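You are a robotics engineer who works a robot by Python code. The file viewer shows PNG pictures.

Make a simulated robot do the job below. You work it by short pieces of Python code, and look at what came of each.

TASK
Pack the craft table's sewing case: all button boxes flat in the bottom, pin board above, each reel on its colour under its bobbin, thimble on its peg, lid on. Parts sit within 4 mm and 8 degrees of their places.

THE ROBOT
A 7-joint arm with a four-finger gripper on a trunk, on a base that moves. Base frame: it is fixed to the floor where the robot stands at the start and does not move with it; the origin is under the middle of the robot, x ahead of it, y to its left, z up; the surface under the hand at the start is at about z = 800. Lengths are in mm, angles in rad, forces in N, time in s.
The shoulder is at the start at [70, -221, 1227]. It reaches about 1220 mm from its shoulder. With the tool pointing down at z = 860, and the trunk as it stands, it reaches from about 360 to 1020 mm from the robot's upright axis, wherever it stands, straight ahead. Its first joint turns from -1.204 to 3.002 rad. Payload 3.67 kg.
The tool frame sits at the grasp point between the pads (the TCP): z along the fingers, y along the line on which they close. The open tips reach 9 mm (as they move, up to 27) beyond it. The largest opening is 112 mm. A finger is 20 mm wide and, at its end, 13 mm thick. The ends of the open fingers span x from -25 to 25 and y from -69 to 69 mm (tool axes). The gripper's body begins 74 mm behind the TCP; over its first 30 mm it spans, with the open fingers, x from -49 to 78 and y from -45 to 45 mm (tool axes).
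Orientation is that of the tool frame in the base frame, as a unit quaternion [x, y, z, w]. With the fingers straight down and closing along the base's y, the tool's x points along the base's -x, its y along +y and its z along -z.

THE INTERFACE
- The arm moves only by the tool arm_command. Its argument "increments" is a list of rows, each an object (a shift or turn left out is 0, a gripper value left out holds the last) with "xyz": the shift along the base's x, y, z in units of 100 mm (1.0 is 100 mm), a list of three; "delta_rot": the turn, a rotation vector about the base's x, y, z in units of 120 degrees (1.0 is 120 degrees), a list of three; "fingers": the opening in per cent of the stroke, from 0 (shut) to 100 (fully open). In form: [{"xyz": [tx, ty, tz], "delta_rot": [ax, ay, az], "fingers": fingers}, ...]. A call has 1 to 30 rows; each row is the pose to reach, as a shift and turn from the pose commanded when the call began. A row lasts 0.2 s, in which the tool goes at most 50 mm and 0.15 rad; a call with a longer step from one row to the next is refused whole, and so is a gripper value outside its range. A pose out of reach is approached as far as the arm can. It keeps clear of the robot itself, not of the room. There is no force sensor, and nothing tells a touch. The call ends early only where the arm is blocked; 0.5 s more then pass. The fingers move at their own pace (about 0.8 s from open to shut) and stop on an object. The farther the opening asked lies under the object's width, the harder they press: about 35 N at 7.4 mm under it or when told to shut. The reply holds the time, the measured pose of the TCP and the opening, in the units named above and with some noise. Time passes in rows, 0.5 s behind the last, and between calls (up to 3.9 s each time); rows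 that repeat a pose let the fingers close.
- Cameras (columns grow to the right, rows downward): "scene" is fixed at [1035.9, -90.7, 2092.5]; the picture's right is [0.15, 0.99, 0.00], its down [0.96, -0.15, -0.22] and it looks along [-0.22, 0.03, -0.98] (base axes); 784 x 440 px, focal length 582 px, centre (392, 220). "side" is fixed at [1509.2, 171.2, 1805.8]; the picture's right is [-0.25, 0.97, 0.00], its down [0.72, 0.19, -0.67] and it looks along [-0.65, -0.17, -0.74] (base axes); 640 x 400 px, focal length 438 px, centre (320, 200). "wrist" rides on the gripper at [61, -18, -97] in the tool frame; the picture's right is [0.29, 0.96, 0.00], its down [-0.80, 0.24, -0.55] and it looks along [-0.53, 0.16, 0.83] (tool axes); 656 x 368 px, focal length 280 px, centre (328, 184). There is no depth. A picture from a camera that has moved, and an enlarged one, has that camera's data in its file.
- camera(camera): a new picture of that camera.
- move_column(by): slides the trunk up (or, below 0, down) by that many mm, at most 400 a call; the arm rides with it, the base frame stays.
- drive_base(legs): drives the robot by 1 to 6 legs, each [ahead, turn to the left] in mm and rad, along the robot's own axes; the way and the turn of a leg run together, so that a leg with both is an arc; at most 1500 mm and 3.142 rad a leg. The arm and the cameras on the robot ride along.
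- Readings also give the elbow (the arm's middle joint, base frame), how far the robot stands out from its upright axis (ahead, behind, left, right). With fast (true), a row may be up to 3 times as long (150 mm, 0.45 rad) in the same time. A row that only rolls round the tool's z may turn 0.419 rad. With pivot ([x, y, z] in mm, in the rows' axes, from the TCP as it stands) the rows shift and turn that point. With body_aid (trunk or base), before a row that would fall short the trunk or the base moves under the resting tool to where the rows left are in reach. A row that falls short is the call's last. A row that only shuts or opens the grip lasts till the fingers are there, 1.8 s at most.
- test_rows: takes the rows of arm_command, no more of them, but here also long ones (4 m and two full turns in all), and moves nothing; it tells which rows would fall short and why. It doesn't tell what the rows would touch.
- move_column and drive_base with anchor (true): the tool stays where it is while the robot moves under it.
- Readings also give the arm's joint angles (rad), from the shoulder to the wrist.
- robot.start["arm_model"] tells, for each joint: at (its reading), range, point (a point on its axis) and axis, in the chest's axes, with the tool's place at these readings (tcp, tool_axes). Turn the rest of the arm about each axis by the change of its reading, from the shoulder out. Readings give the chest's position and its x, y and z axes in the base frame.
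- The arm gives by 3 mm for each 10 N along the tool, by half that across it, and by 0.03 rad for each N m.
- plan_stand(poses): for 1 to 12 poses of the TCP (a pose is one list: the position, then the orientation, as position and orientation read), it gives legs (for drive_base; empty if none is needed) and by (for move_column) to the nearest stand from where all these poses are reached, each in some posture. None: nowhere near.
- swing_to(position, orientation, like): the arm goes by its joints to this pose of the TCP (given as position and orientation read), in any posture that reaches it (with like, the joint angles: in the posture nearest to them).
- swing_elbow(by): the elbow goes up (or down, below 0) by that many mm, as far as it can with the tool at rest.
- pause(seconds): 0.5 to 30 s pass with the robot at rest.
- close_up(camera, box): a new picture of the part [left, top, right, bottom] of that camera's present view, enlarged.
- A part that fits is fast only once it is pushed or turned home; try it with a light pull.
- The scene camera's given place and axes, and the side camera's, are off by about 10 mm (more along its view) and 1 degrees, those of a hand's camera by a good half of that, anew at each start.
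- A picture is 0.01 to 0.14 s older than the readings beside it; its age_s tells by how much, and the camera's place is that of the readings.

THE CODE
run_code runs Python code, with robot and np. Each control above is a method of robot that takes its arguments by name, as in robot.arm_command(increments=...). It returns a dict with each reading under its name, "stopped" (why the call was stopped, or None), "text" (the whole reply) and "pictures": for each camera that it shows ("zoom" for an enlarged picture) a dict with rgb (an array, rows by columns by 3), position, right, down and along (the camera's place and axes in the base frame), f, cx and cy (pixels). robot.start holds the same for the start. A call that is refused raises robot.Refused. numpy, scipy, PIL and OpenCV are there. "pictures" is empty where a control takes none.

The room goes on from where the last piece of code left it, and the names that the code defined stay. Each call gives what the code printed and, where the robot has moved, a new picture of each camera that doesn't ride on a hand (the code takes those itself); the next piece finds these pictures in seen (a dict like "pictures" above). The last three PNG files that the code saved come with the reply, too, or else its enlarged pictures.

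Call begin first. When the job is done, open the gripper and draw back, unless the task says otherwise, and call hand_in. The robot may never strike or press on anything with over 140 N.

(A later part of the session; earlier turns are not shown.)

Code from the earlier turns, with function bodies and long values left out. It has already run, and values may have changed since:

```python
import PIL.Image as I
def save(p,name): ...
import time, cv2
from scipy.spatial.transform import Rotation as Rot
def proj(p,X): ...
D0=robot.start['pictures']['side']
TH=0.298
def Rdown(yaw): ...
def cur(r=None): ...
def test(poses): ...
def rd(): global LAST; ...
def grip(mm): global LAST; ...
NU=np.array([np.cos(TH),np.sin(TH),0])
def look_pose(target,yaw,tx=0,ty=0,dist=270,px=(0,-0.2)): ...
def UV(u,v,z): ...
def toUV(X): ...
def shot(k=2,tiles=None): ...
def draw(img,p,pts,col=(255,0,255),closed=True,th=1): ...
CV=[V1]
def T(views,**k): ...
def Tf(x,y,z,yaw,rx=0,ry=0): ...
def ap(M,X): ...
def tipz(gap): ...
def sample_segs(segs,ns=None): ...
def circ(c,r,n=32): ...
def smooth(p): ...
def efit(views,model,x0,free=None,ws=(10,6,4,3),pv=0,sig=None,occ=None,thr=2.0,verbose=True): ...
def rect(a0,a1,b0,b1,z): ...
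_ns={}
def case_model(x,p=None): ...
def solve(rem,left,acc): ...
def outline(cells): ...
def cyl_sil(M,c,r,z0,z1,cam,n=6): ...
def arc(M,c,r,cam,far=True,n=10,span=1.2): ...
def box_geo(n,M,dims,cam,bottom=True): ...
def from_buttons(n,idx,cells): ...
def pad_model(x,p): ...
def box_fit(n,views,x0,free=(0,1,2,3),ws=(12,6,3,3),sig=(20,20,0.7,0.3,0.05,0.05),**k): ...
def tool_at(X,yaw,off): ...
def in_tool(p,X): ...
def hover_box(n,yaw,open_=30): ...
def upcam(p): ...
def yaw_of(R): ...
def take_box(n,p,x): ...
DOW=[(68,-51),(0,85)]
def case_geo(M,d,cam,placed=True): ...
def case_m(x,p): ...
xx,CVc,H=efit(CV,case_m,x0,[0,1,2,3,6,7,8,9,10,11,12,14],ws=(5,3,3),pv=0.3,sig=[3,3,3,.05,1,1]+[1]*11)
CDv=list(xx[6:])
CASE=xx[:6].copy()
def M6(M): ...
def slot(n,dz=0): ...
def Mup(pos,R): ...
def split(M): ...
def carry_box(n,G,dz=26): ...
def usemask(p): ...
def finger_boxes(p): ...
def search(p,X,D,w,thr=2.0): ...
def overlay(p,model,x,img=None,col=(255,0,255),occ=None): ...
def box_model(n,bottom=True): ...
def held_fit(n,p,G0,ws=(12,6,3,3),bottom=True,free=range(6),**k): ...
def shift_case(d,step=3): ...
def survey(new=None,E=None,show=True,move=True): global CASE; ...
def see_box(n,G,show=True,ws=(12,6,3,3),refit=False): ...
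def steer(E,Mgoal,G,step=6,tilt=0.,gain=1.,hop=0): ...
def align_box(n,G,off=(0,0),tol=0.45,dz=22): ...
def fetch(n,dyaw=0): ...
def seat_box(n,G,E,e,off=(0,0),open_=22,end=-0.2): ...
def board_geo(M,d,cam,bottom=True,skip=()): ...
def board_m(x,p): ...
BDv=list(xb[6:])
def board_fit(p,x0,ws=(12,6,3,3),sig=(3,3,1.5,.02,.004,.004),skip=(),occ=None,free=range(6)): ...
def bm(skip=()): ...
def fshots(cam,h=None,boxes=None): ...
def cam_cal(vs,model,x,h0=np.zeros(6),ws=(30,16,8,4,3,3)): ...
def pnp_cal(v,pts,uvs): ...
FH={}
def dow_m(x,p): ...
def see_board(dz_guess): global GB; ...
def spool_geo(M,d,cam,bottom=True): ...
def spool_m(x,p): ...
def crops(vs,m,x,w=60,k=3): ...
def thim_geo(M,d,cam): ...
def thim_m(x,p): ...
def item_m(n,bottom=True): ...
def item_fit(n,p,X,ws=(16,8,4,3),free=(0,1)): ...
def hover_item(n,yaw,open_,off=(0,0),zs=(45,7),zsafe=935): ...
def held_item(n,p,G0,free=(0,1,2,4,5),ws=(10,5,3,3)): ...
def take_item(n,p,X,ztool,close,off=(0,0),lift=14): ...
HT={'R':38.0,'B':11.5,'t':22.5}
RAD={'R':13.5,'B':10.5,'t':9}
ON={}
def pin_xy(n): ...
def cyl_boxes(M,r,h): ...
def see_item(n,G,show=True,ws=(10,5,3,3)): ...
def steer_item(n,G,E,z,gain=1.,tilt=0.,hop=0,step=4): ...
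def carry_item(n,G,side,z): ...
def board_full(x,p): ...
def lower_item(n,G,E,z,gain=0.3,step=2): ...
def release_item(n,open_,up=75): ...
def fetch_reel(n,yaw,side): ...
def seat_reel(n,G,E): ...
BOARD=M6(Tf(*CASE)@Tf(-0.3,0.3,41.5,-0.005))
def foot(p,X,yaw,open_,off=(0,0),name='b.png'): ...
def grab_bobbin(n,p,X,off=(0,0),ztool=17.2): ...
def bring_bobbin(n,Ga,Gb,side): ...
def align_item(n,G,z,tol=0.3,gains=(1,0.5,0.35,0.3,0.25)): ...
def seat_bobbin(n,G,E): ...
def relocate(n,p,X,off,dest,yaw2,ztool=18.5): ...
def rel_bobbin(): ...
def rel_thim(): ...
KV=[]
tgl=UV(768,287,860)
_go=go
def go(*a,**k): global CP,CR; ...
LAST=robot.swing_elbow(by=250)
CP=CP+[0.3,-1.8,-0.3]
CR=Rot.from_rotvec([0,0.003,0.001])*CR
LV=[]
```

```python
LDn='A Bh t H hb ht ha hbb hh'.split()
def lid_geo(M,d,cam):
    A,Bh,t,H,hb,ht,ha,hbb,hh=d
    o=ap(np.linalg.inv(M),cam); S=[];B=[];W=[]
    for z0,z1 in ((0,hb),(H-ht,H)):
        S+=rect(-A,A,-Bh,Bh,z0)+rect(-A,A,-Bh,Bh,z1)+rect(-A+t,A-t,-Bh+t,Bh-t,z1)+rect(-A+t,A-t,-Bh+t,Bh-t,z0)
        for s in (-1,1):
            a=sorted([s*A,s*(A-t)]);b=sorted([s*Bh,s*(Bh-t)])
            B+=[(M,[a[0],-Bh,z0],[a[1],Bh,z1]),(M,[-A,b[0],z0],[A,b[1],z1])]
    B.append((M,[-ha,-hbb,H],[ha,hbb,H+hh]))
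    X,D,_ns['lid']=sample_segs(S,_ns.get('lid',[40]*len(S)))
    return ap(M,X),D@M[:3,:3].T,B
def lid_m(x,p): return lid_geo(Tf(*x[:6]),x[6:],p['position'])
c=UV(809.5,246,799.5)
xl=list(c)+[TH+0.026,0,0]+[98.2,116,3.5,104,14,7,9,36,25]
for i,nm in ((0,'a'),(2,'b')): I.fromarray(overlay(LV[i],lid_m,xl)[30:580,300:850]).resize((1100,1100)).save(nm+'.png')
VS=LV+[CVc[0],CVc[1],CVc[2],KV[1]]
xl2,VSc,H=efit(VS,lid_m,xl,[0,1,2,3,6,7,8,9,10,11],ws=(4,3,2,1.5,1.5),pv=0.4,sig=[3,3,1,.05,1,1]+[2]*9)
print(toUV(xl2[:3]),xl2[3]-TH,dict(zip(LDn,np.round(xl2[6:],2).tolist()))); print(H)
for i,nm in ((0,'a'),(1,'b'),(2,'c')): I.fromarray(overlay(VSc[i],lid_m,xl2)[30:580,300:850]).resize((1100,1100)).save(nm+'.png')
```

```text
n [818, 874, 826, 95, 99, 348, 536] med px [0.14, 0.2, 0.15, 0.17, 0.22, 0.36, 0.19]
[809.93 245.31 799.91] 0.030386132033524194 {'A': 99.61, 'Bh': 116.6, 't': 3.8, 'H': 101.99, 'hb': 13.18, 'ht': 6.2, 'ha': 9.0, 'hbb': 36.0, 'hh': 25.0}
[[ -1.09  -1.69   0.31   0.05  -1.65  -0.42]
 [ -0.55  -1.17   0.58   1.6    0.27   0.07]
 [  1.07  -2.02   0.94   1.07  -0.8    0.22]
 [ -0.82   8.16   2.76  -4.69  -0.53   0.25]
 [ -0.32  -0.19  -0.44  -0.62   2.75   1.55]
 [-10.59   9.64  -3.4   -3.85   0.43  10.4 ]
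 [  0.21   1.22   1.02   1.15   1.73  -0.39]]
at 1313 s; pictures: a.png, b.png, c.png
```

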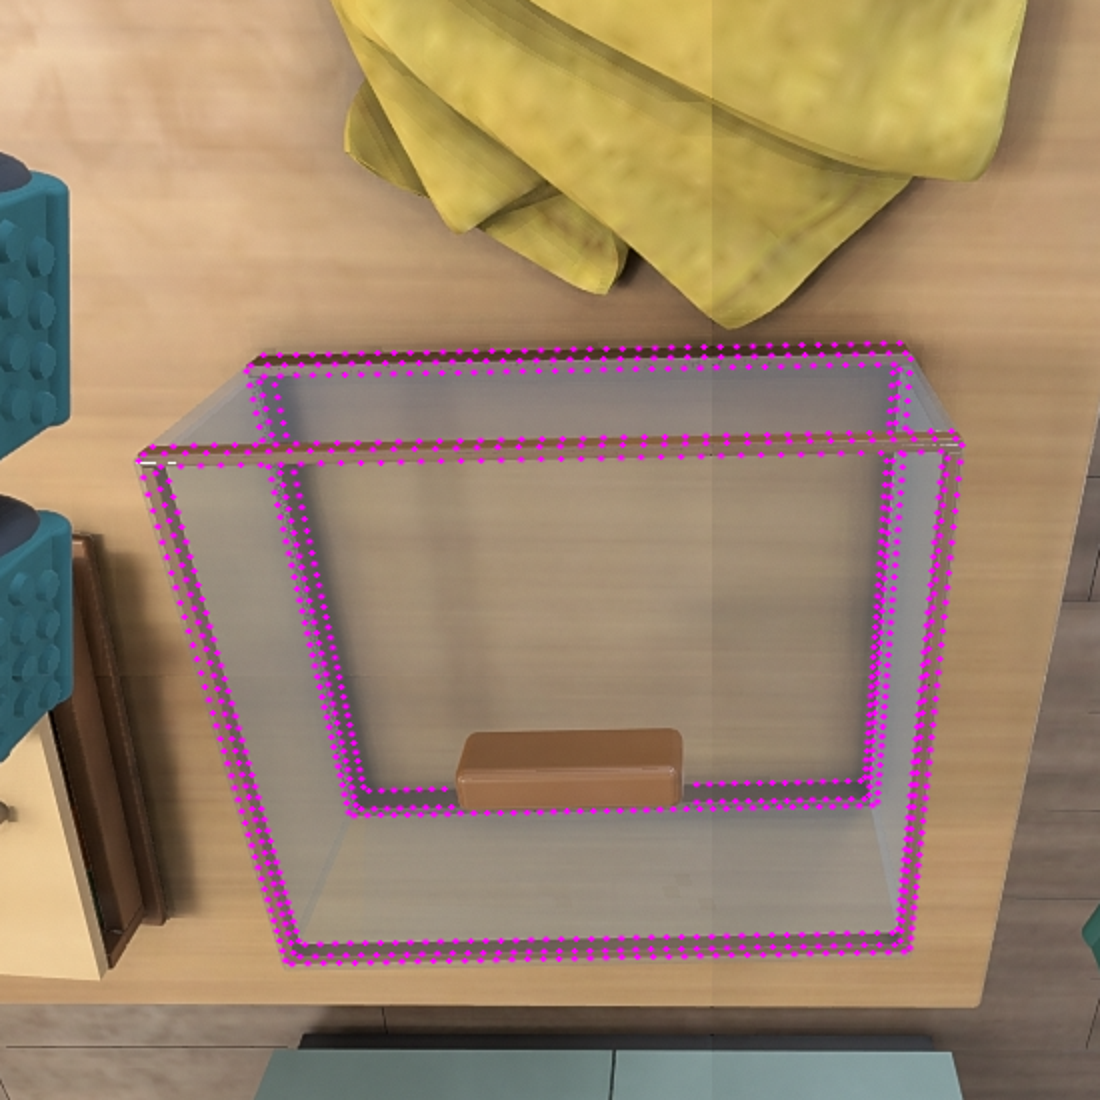

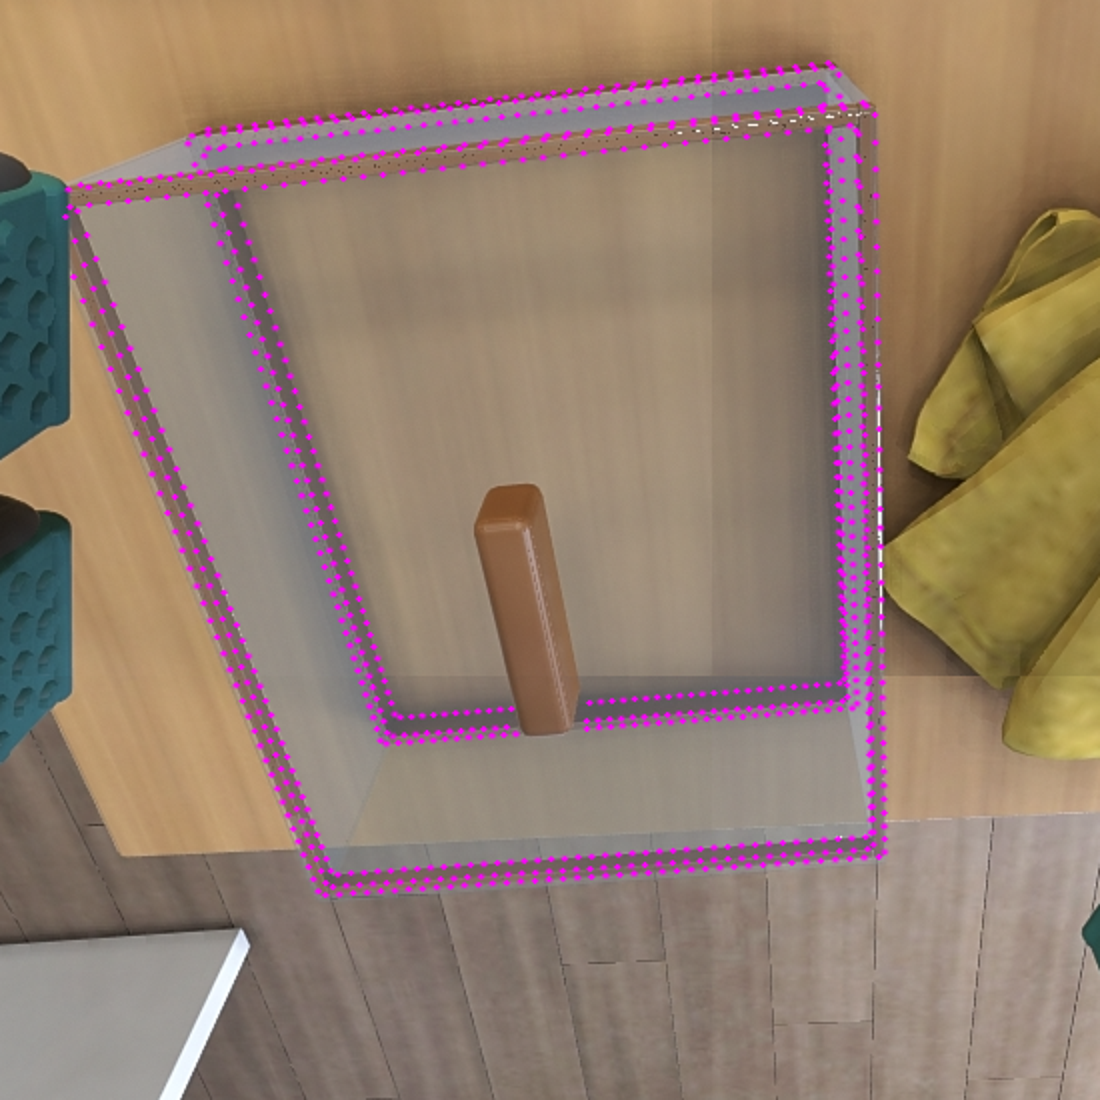

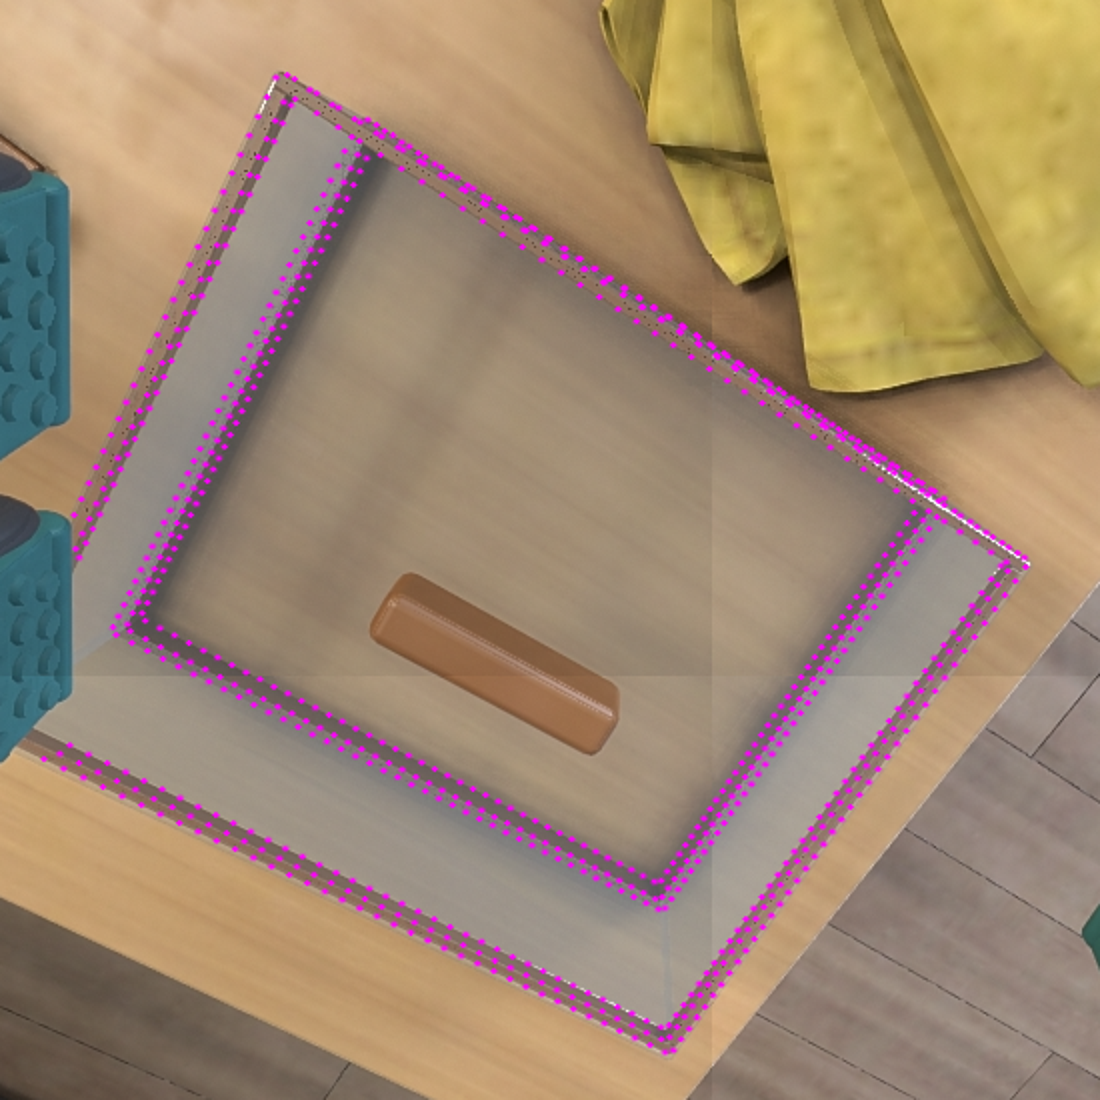

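```python
LD=list(xl2[6:]); LID=xl2[:6].copy()
def plate_geo(M,pl,zpl,cam):
    A,Bh,t,zw=CDv[:4]; S=rect(-A-pl,A+pl,-Bh-pl,Bh+pl,zpl)+rect(-A-t,A+t,-Bh-t,Bh+t,zw)+rect(-A-t,A+t,-Bh-t,Bh+t,zpl)+rect(-A-pl,A+pl,-Bh-pl,Bh+pl,-7.3)
    X,D,_ns['plate']=sample_segs(S,_ns.get('plate')); F=[(X,D)]
    for a,b in DOW: F+=[arc(M,(a,b,53),4.0,cam,True,8,0.6),cyl_sil(M,(a,b),5.04,43,50,cam,8)]
    B=[(M,[-A-t,-Bh-t,zpl],[A+t,Bh+t,zw]),(M,[-A-pl,-Bh-pl,-7.3],[A+pl,Bh+pl,zpl])]
    return ap(M,np.vstack([f[0] for f in F])),np.vstack([f[1] for f in F])@M[:3,:3].T,B
VK=[KV[0],KV[1],KV[2]]
xb_,VKc,H=efit(VK,board_full,BOARD,[0,1,2,3],ws=(10,5,3,2),pv=0.3,sig=[3,3,3,.05,1,1]); print('board',xb_-BOARD); BOARD=xb_
Mb=Tf(*BOARD)
def pm(x,p):
    X,D,B=plate_geo(Mb@Tf(x[0],x[1],x[2],x[3]),x[4],x[5],p['position']); return X,D,B+[(Mb,[-BDv[0],-BDv[1],-6],[BDv[0],BDv[1],0])]
xq,_,_=efit(VKc,pm,[0,0,-41,0,16,-1],ws=(5,3,2,2),sig=[2,2,.3,.02,2,2]); print('case in board frame',xq[:3],xq[3]*1000,xq[4:])
I.fromarray(overlay(VKc[1],pm,xq)[120:620,400:920]).resize((1040,1000)).save('a.png')
for nm,zt in ON.items():
    others=[b for k,z in ON.items() if k!=nm for b in cyl_boxes(Mb@Tf(*pin_xy(k),z,0),RAD[k[0]]+0.3,HT[k[0]]-0.5)]
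    x0=np.r_[ap(Mb,[*pin_xy(nm),zt]),0,0,0]
    x,_,_=efit(VKc,item_m(nm),x0,(0,1,2),ws=(4,3,2),occ=others,verbose=False); print(nm,ap(np.linalg.inv(Mb),x[:3])-[*pin_xy(nm),zt])
```

```text
n [606, 490, 488] med px [0.08, 0.1, 0.11]
board [-0.56 -0.09 -0.13 -0.    0.    0.  ]
  n [349, 304, 309] med px [0.35, 0.23, 0.45]
case in board frame [  0.7    0.63 -42.36] 2.957927709778555 [15.69 -1.82]
Rgreen [-0.3   0.36  0.88]
Rred [-0.05  0.16 -0.44]
Rpurple [ 0.01 -0.28  0.6 ]
Ryellow [0.5  0.09 0.87]
Rblue [ 0.15  0.1  -0.63]
Bblue [ 0.23 -0.52 -0.54]
Byellow [ 0.15  0.1  -0.35]
Bred [-0.06 -0.18 -0.24]
Bgreen [-0.56  0.39 -0.34]
Bpurple [-0.47  0.43 -0.35]
thimble [ 0.23  0.37 -0.31]
at 1313 s; pictures: a.png
```

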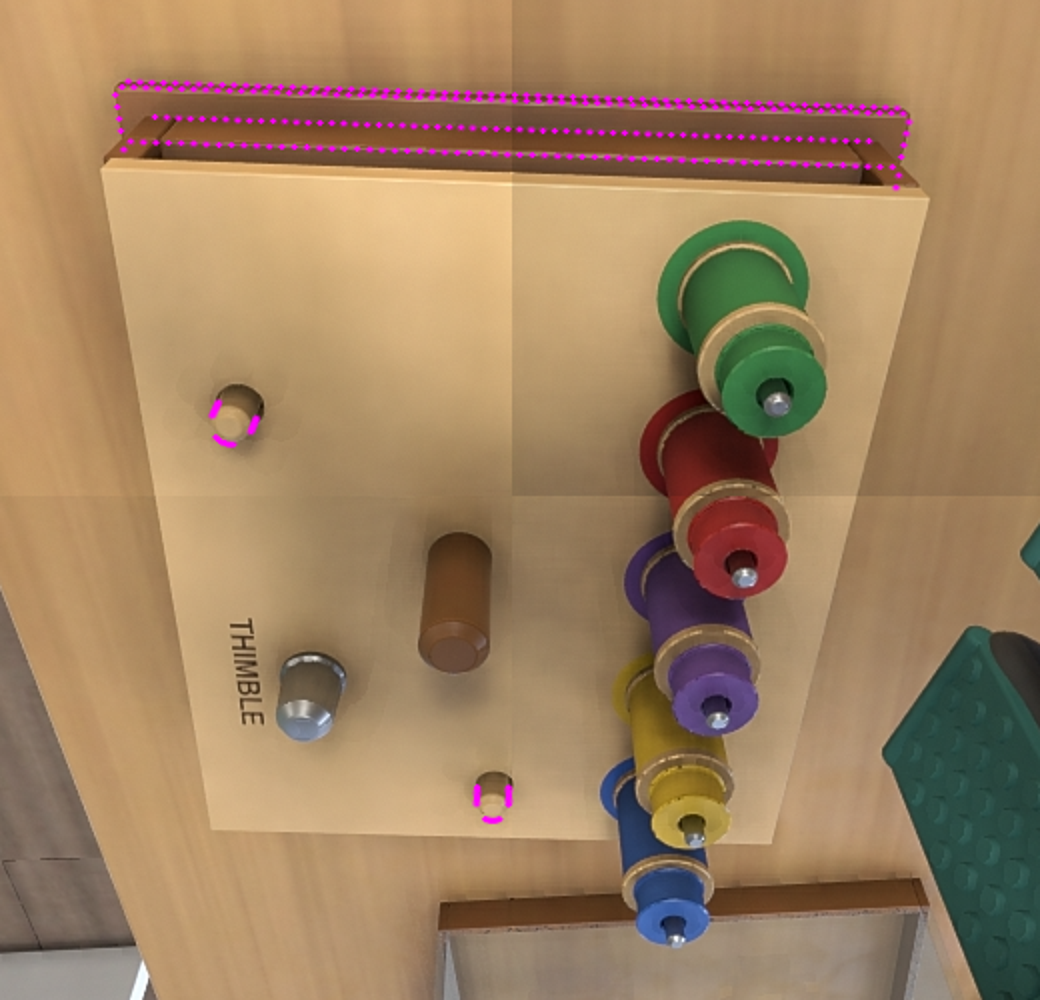

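```python
yaw=LID[3]+np.pi/2; hp=ap(Tf(*LID),[0,0,105])
tc=ap(Tf(*BOARD),[0,0,0])
print(test([(hp[0],hp[1],1080,TH+1),(hp[0],hp[1],1000,yaw),(hp[0],hp[1],935,yaw),(hp[0],hp[1],1065,yaw),(tc[0],tc[1],1065,BOARD[3]+np.pi/2),(tc[0],tc[1],940,BOARD[3]+np.pi/2)]))
go([hp[0],hp[1],1080],yaw,fingers=36); print(go(z=975,step=15),LAST['joint angles'])
def lm(x,p): return lid_geo(Tf(*x[:6]),LD,p['position'])
p=shot(2); x,_,_=efit([p],lm,LID,ws=(6,4,3,2),sig=[3,3,1.5,.02,.003,.003]); print(x-LID,in_tool(p,ap(Tf(*x),[0,0,105])))
img=overlay(p,lm,x); Ml=Tf(*x)
for z in (105,130): draw(img,p,ap(Ml,[[-9,-36,z],[9,-36,z],[9,36,z],[-9,36,z]]),(0,255,0))
I.fromarray(img).save('a.png')
```

```text
every row is in reach
[-0.7  -0.4  -0.8  -0.92  5.58  0.98] [1.89, -0.103, 0.883, 1.234, -0.951, -1.063, -0.422]
  n [181] med px [0.27]
[-0.52 -0.05  0.7   0.    0.    0.  ] [ 0.97  0.22 69.8 ]
at 1320 s; pictures: scene, side, a.png
```

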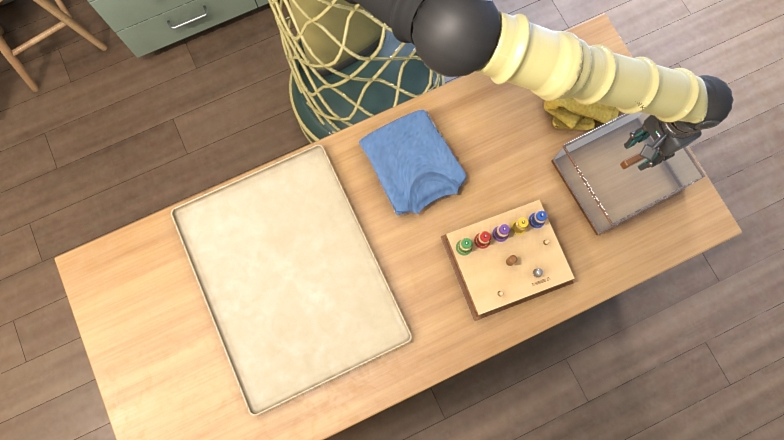

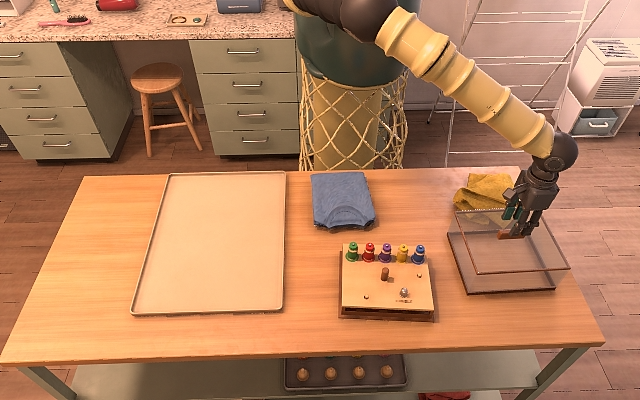

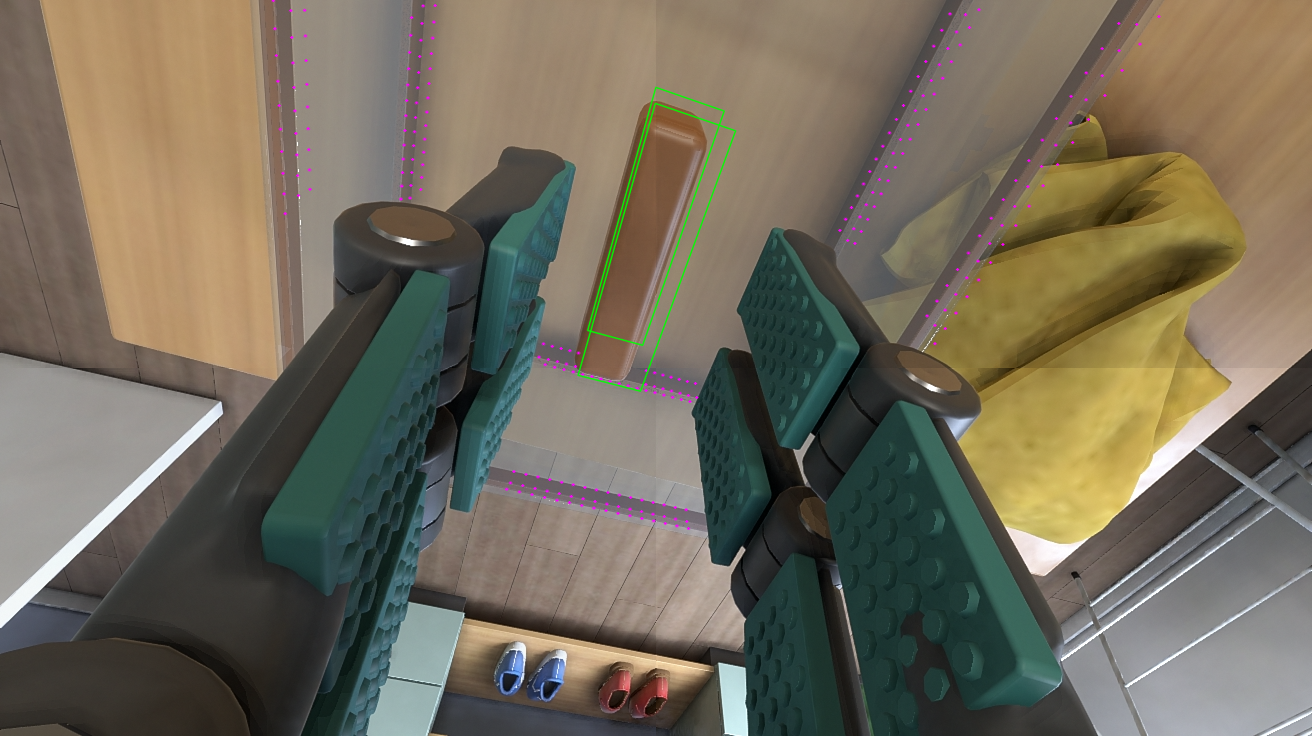

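```python
for du in (2,3.5,5):
    x0=LID.copy(); x0[:3]+=NU*du
    x,_,_=efit([p],lm,x0,ws=(5,4,3,2),sig=[3,3,1.5,.02,.003,.003]); print(du,toUV(x[:3]-LID[:3]),(x-LID)[3:]*1000,in_tool(p,ap(Tf(*x),[0,0,105])))
    if du==3.5: xk=x
img=overlay(p,lm,xk); Ml=Tf(*xk)
for z in (105,130): draw(img,p,ap(Ml,[[-9,-36,z],[9,-36,z],[9,36,z],[-9,36,z]]),(0,255,0))
I.fromarray(img).save('a.png')
v=fshots('side',FH['side'],boxes=[[440,200,575,300]])[0]; I.fromarray(overlay(v,lm,LID)).save('b.png')
now=robot.camera(camera='side')['pictures']['side']['rgb']
I.fromarray(np.hstack([cv2.resize(a[225:300,440:520],None,fx=8,fy=8,interpolation=cv2.INTER_CUBIC) for a in (D0['rgb'],now)])).save('c.png')
```

```text
n [239] med px [0.18]
2 [3.23 0.79 0.19] [ 1.03  1.4  -0.2 ] [ 0.3  -3.07 70.29]
  n [239] med px [0.16]
3.5 [3.23 0.79 0.19] [ 1.01  1.39 -0.19] [ 0.3  -3.08 70.29]
  n [239] med px [0.18]
5 [3.23 0.79 0.19] [ 1.02  1.37 -0.19] [ 0.3  -3.08 70.29]
at 1320 s; pictures: a.png, b.png, c.png
```

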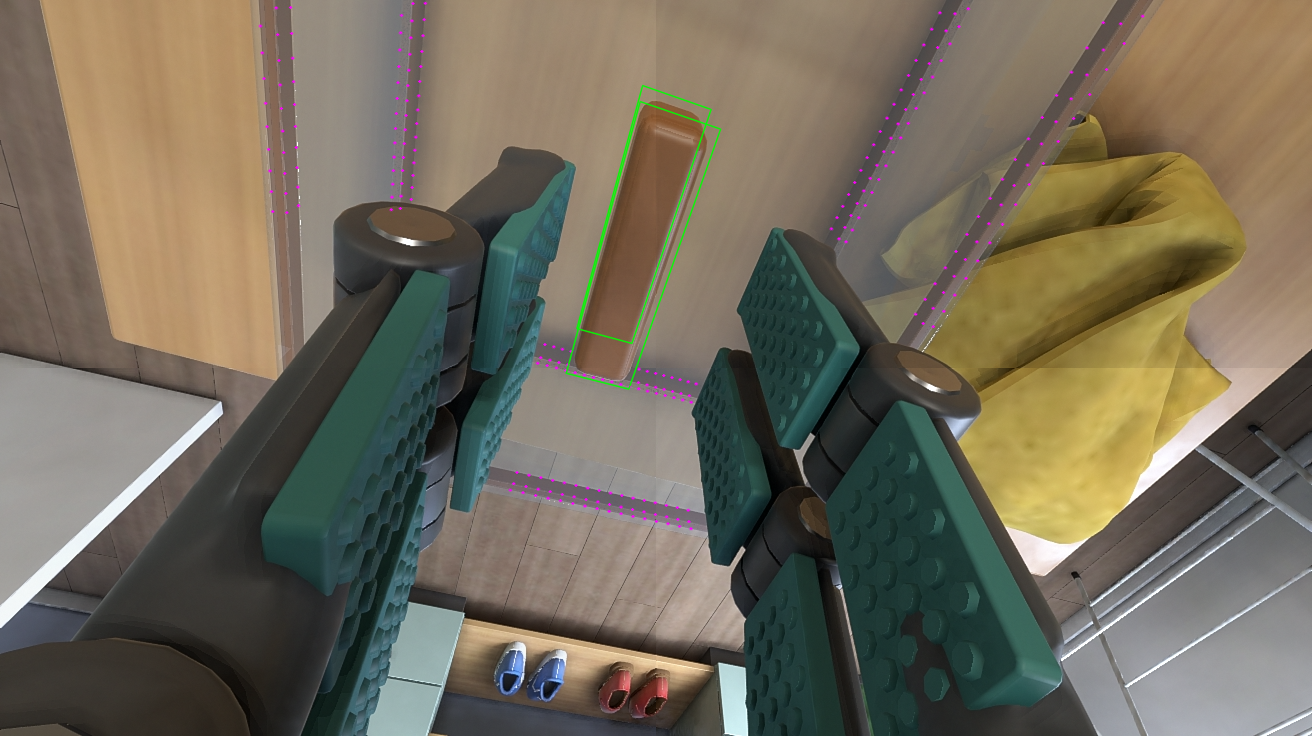

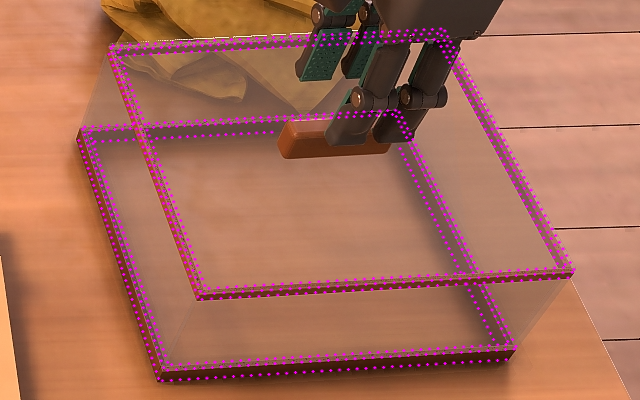

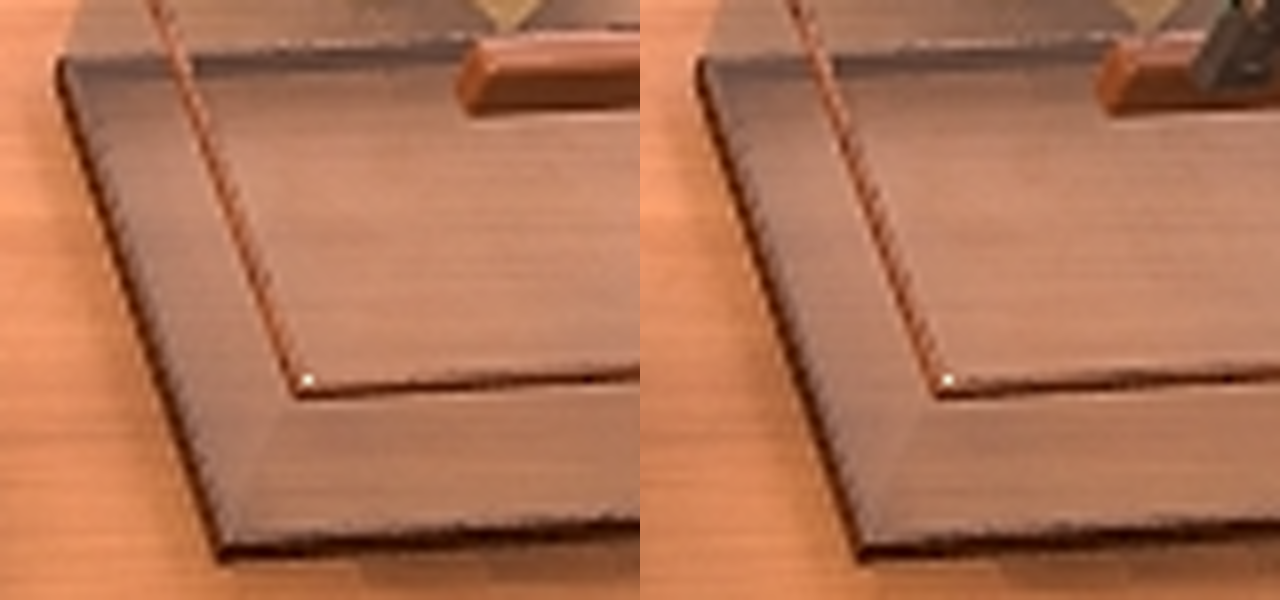

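```python
import inspect
print(CP, CR.as_quat(), LID, BOARD, CASE, xk)
p=shot(2); save(p,'a.png')
```

```text
[702.2 472.3 975. ] [ 0.81 -0.58  0.   -0.  ] [702.2  472.3  799.91   0.33   0.     0.  ] [860.21 180.38 848.43   0.21   0.     0.  ] [861.12 180.25 807.06   0.22   0.     0.  ] [705.06 474.01 800.1    0.33   0.    -0.  ]
at 1320 s; pictures: a.png
```

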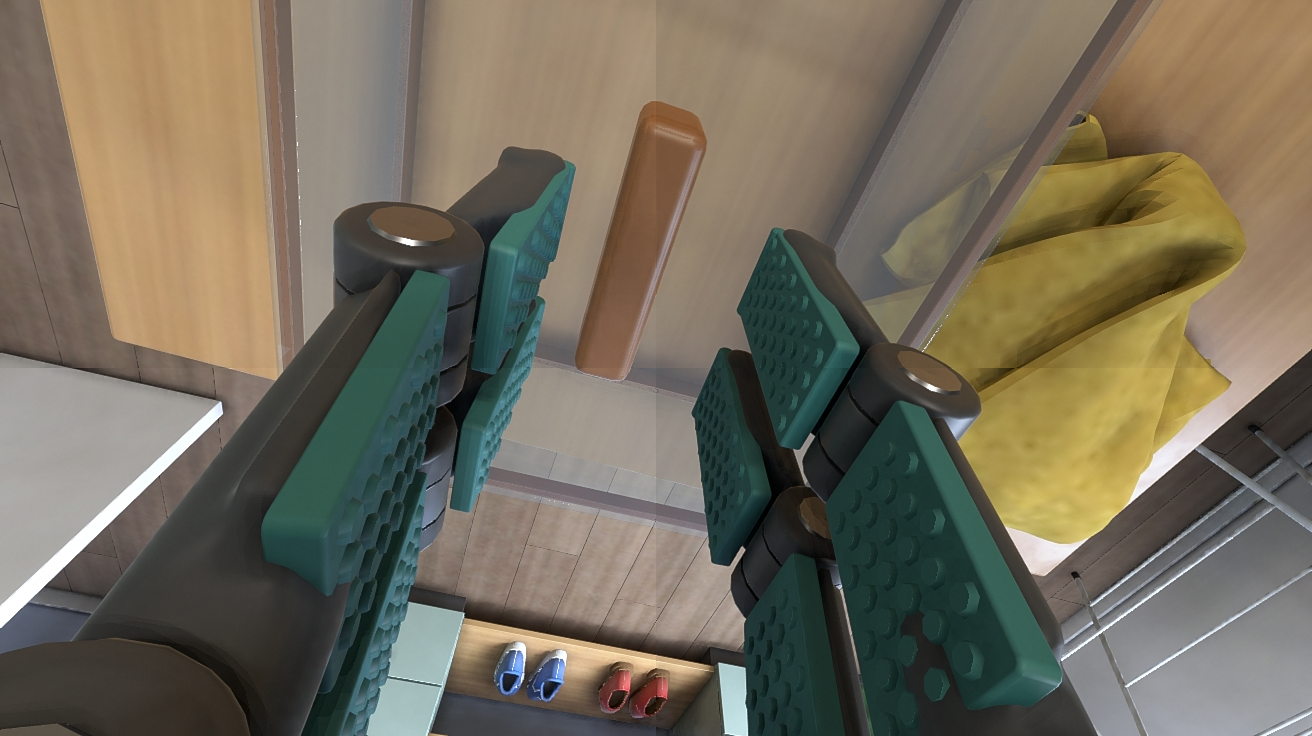

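```python
print(LD)
x,vs,H=efit([p],lm,xk,free=[0,1,2,3],ws=(4,3))
print(x, in_tool(p,ap(Tf(*x),np.array([[0,0,105.]]))[0]))
img=overlay(p,lm,x)
import cv2
def boxlines(M,lo,hi):
    c=np.array([[a,b,c] for a in (lo[0],hi[0]) for b in (lo[1],hi[1]) for c in (lo[2],hi[2])],float)
    E=[(i,j) for i in range(8) for j in range(i) if bin(i^j).count('1')==1]
    W=ap(M,c); return [(W[i],W[j]) for i,j in E]
def dl(img,p,L,col=(0,255,0)):
    img=np.ascontiguousarray(img)
    for a,b in L:
        q=proj(p,np.array([a,b])); cv2.line(img,tuple(np.round(q[0]).astype(int).tolist()),tuple(np.round(q[1]).astype(int).tolist()),col,1)
    return img
img=dl(img,p,boxlines(Tf(*x),[-7.5,-34,105],[7.5,34,129]))
I.fromarray(img).save('a.png')
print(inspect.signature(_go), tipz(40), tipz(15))
```

```text
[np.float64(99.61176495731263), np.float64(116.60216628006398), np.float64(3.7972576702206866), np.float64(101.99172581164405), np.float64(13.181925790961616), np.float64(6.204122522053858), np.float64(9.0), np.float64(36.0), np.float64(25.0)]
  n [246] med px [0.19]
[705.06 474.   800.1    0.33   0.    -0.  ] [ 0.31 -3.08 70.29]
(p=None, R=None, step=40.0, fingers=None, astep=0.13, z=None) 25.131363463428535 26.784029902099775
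at 1320 s; pictures: a.png
```

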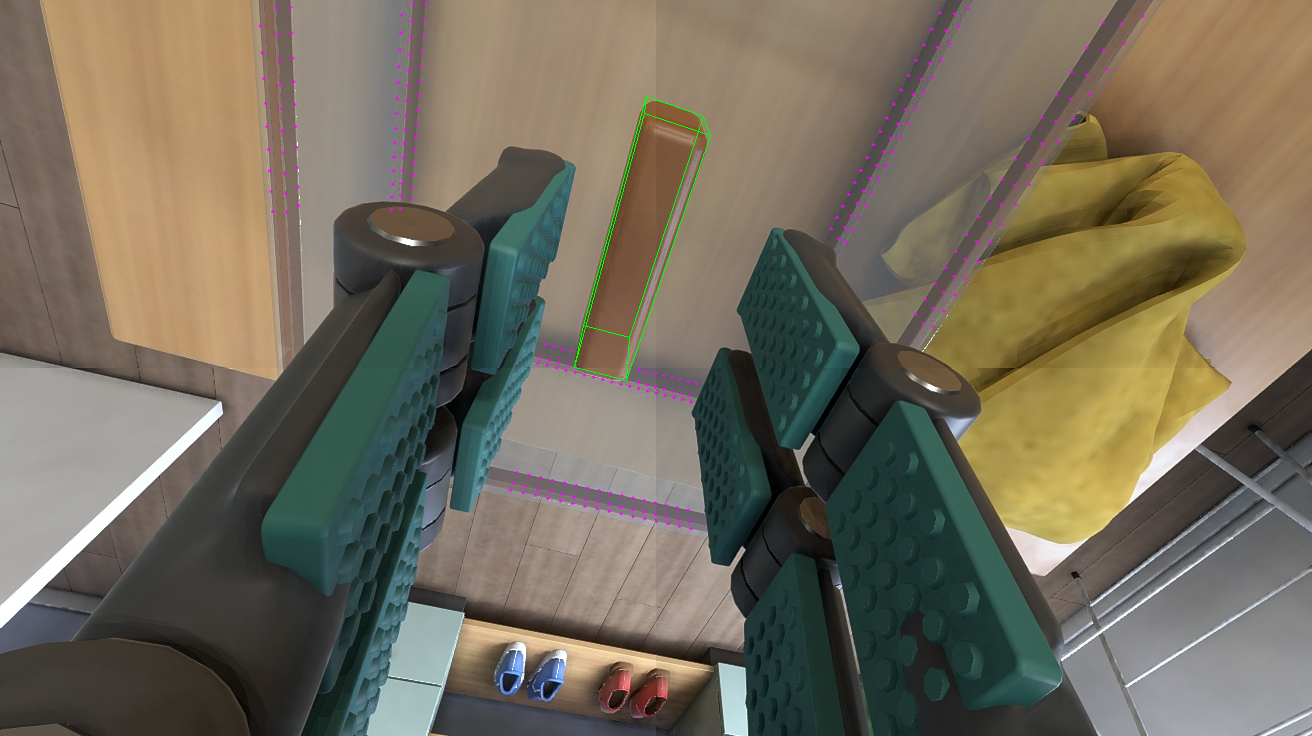

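```python
xk=x.copy()
go([xk[0],xk[1],965],R=xk[3]+np.pi/2,step=10)
print(go(z=940,step=8))
p=shot(2)
x,vs,H=efit([p],lm,xk,free=[0,1,2,3],ws=(5,4,3))
print(x, in_tool(p,ap(Tf(*x),np.array([[0,0,105.]]))[0]), x[3]+np.pi/2-yaw_of(p['Rt']))
img=overlay(p,lm,x)
img=dl(img,p,boxlines(Tf(*x),[-7.5,-34,105],[7.5,34,129]))
I.fromarray(img).save('a.png')
```

```text
[-0.96  1.1  -2.   -0.46  2.79  1.61]
  n [215] med px [0.35]
[705.22 473.75 799.85   0.33   0.    -0.  ] [ 1.71  0.76 34.91] 2.3496582045368086e-05
at 1324 s; pictures: scene, side, a.png
```

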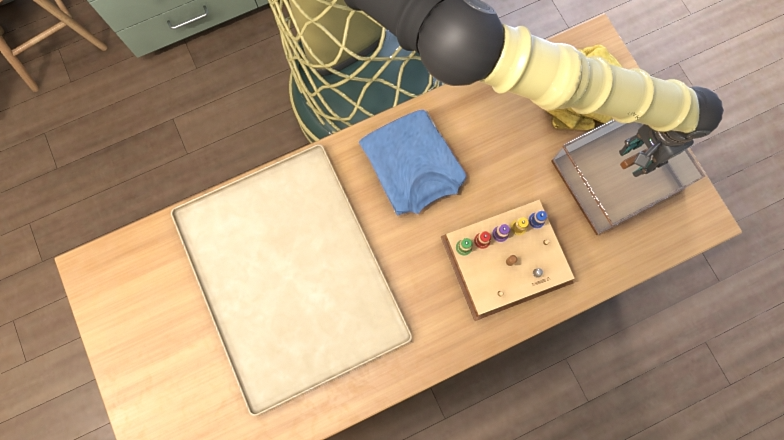

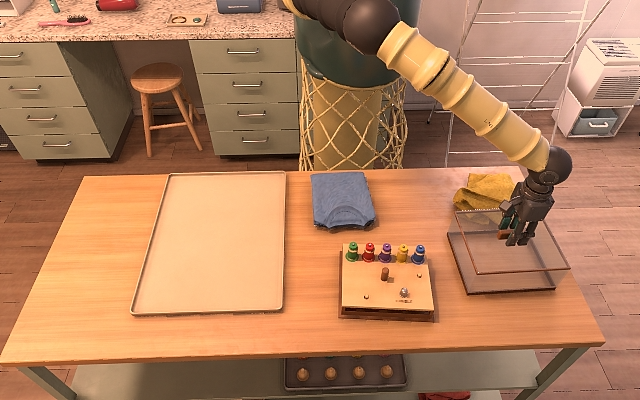

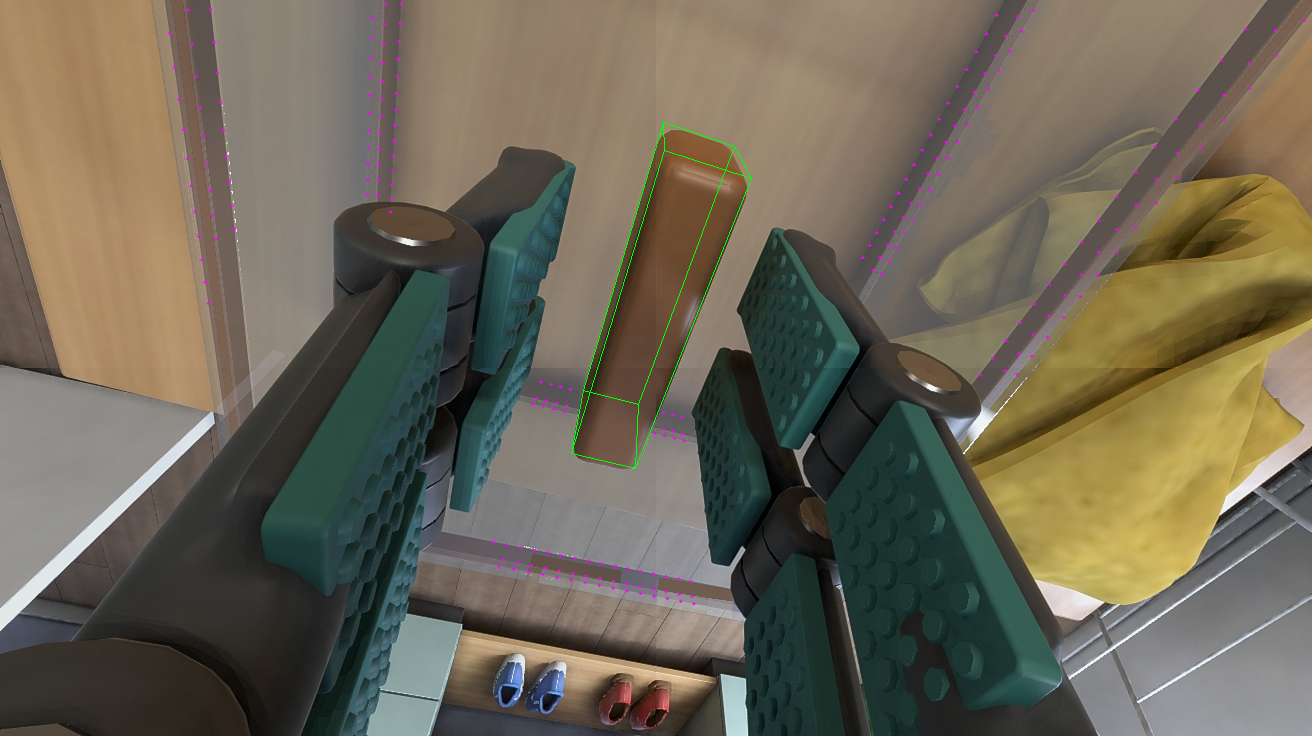

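```python
d=CR.apply([1.0,0.5,4.0]); print(d)
print(go(CP+d,step=4))
print(grip(24)); 
p=shot(2)
x,vs,H=efit([p],lm,x,free=[0,1,2,3],ws=(5,4,3))
print(x, in_tool(p,ap(Tf(*x),np.array([[0,0,105.]]))[0]), x[3]+np.pi/2-yaw_of(p['Rt']))
img=overlay(p,lm,x)
img=dl(img,p,boxlines(Tf(*x),[-7.5,-34,105],[7.5,34,129]))
I.fromarray(img).save('a.png')
```

```text
[-0.15 -1.11 -4.  ]
[-0.01  0.51  0.1  -0.46  2.79  1.61]
24.5
  n [230] med px [0.34]
[704.4  472.93 799.45   0.33   0.    -0.  ] [ 0.49  0.68 30.97] 0.0004922798718172139
at 1327 s; pictures: scene, side, a.png
```

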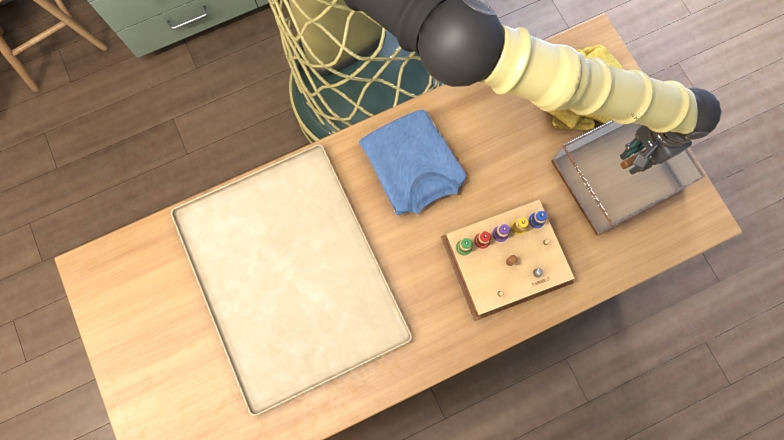

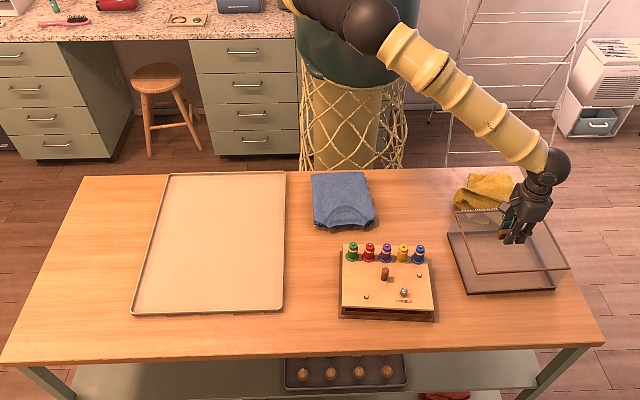

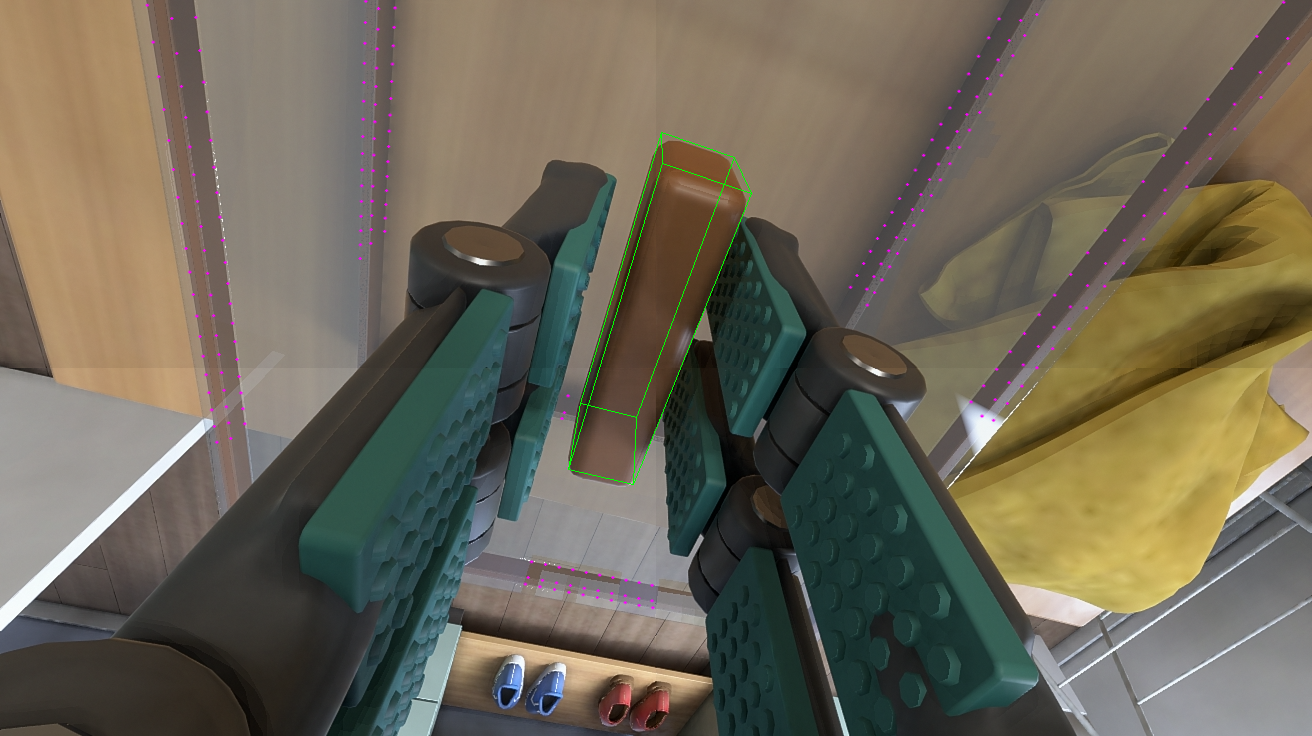

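```python
print(grip(16)); print(grip(4))
p0=shot(2)
x0,vs,H=efit([p0],lm,x,free=[0,1,2,3],ws=(5,4,3))
u0=upcam(p0)
G0=M6(np.linalg.inv(Mup(p0['tcp'],p0['Rt']))@Tf(*x0)); print('G0',G0)
print(go(z=CP[2]+14,step=4))
rd()
p=shot(2); u=upcam(p)
G,vs,H=efit([u],lm,G0,ws=(8,5,4,3),sig=[3,3,3,.05,.05,.05]); print('G',G, G[3:]*1000, LAST['finger_gap'])
img=overlay(u,lm,G)
img=dl(img,u,boxlines(Tf(*G),[-7.5,-34,105],[7.5,34,129]))
I.fromarray(img).save('a.png')
```

```text
16.3
16.1
  n [273] med px [0.35]
G0 [  -0.27   -0.97 -136.26   -1.57   -0.01   -0.  ]
[-0.01  0.01 -0.6  -6.51  4.65 -1.18]
  n [270] med px [0.32]
G [  -0.31   -1.02 -136.29   -1.57   -0.01   -0.  ] [-1568.02    -6.49    -0.99] 16.1
at 1331 s; pictures: scene, side, a.png
```

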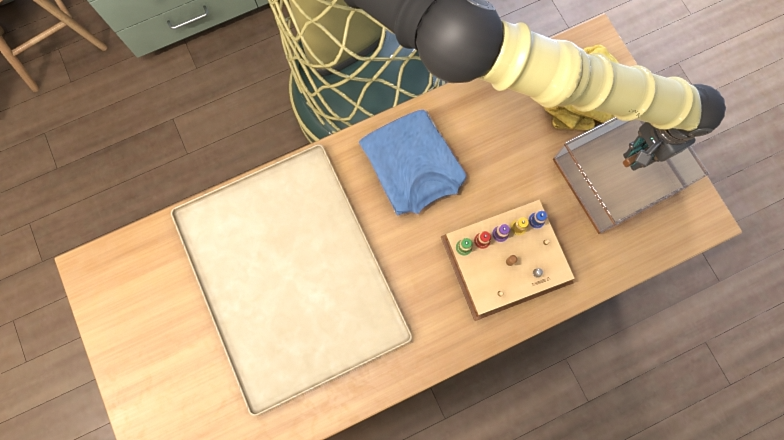

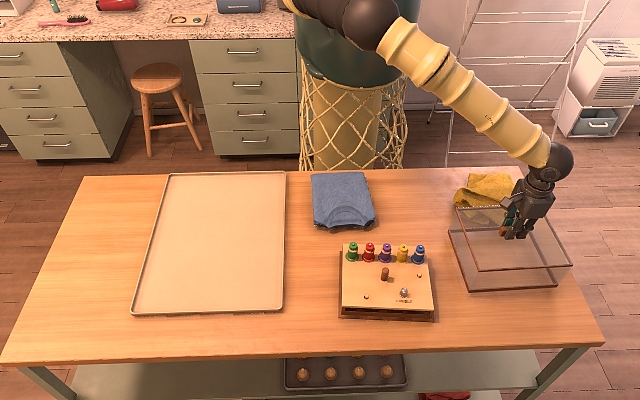

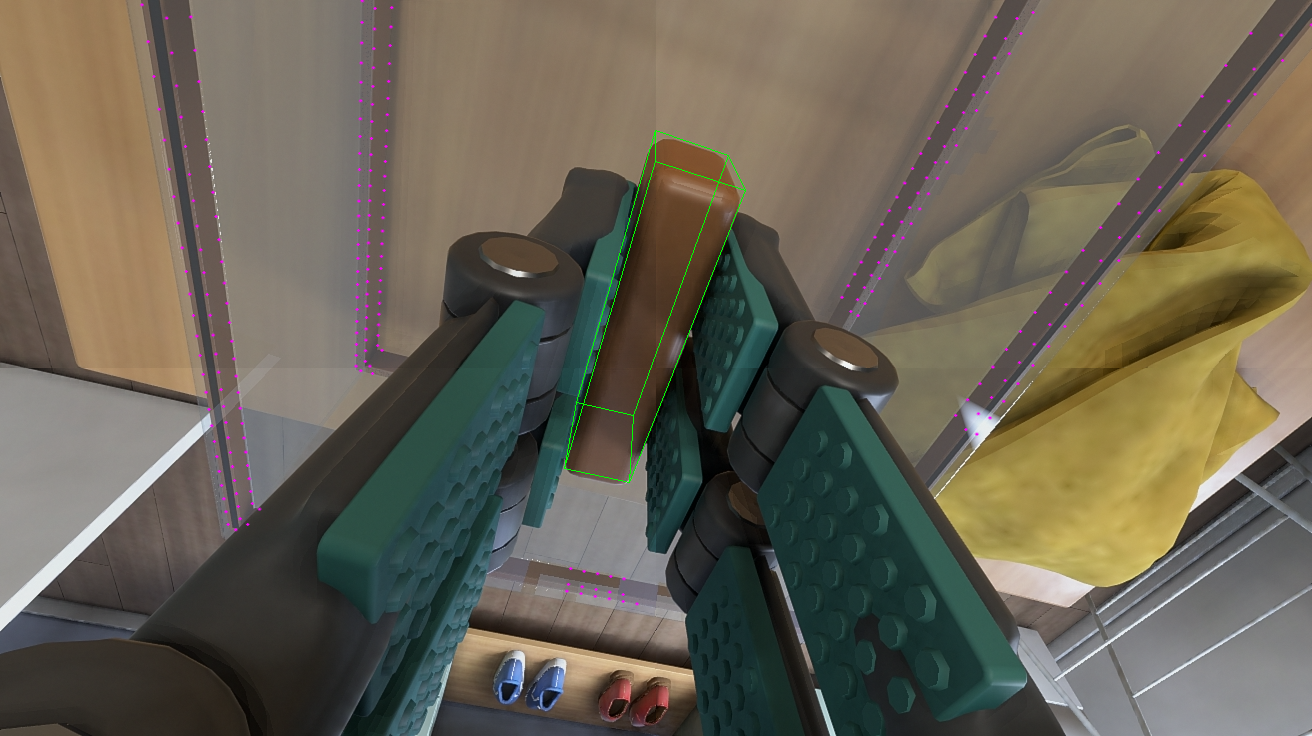

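```python
print(go(z=1066,step=14))
MB=Tf(*BOARD)
goal=lambda z: MB@Tf(0.45,0.4,z,0.002)
pos,R=split(goal(82)@np.linalg.inv(Tf(*G))); print(pos,yaw_of(R),(R*Rdown(yaw_of(R)).inv()).as_rotvec())
print(go(pos,R,step=16,astep=0.03))
rd()
p=shot(2); u=upcam(p)
G1,vs,H=efit([u],lm,G,ws=(5,4,3),sig=[3,3,3,.05,.05,.05]); print('G',G1, G1[3:]*1000, LAST['finger_gap'])
img=overlay(u,lm,G1)
img=overlay(p,board_full,BOARD,img,(0,255,255))
I.fromarray(img).save('a.png')
```

```text
[-0.21  1.11  0.1  -6.51  4.65 -1.18]
[ 860.34  181.28 1066.72] 1.7788516812699773 [-0.    0.01 -0.  ]
[-0.44  0.22 -0.52 -2.94  3.25  0.16]
  n [283] med px [0.32]
G [  -0.18   -1.07 -136.33   -1.57   -0.01    0.  ] [-1568.55    -7.27     0.07] 16.1
at 1340 s; pictures: scene, side, a.png
```

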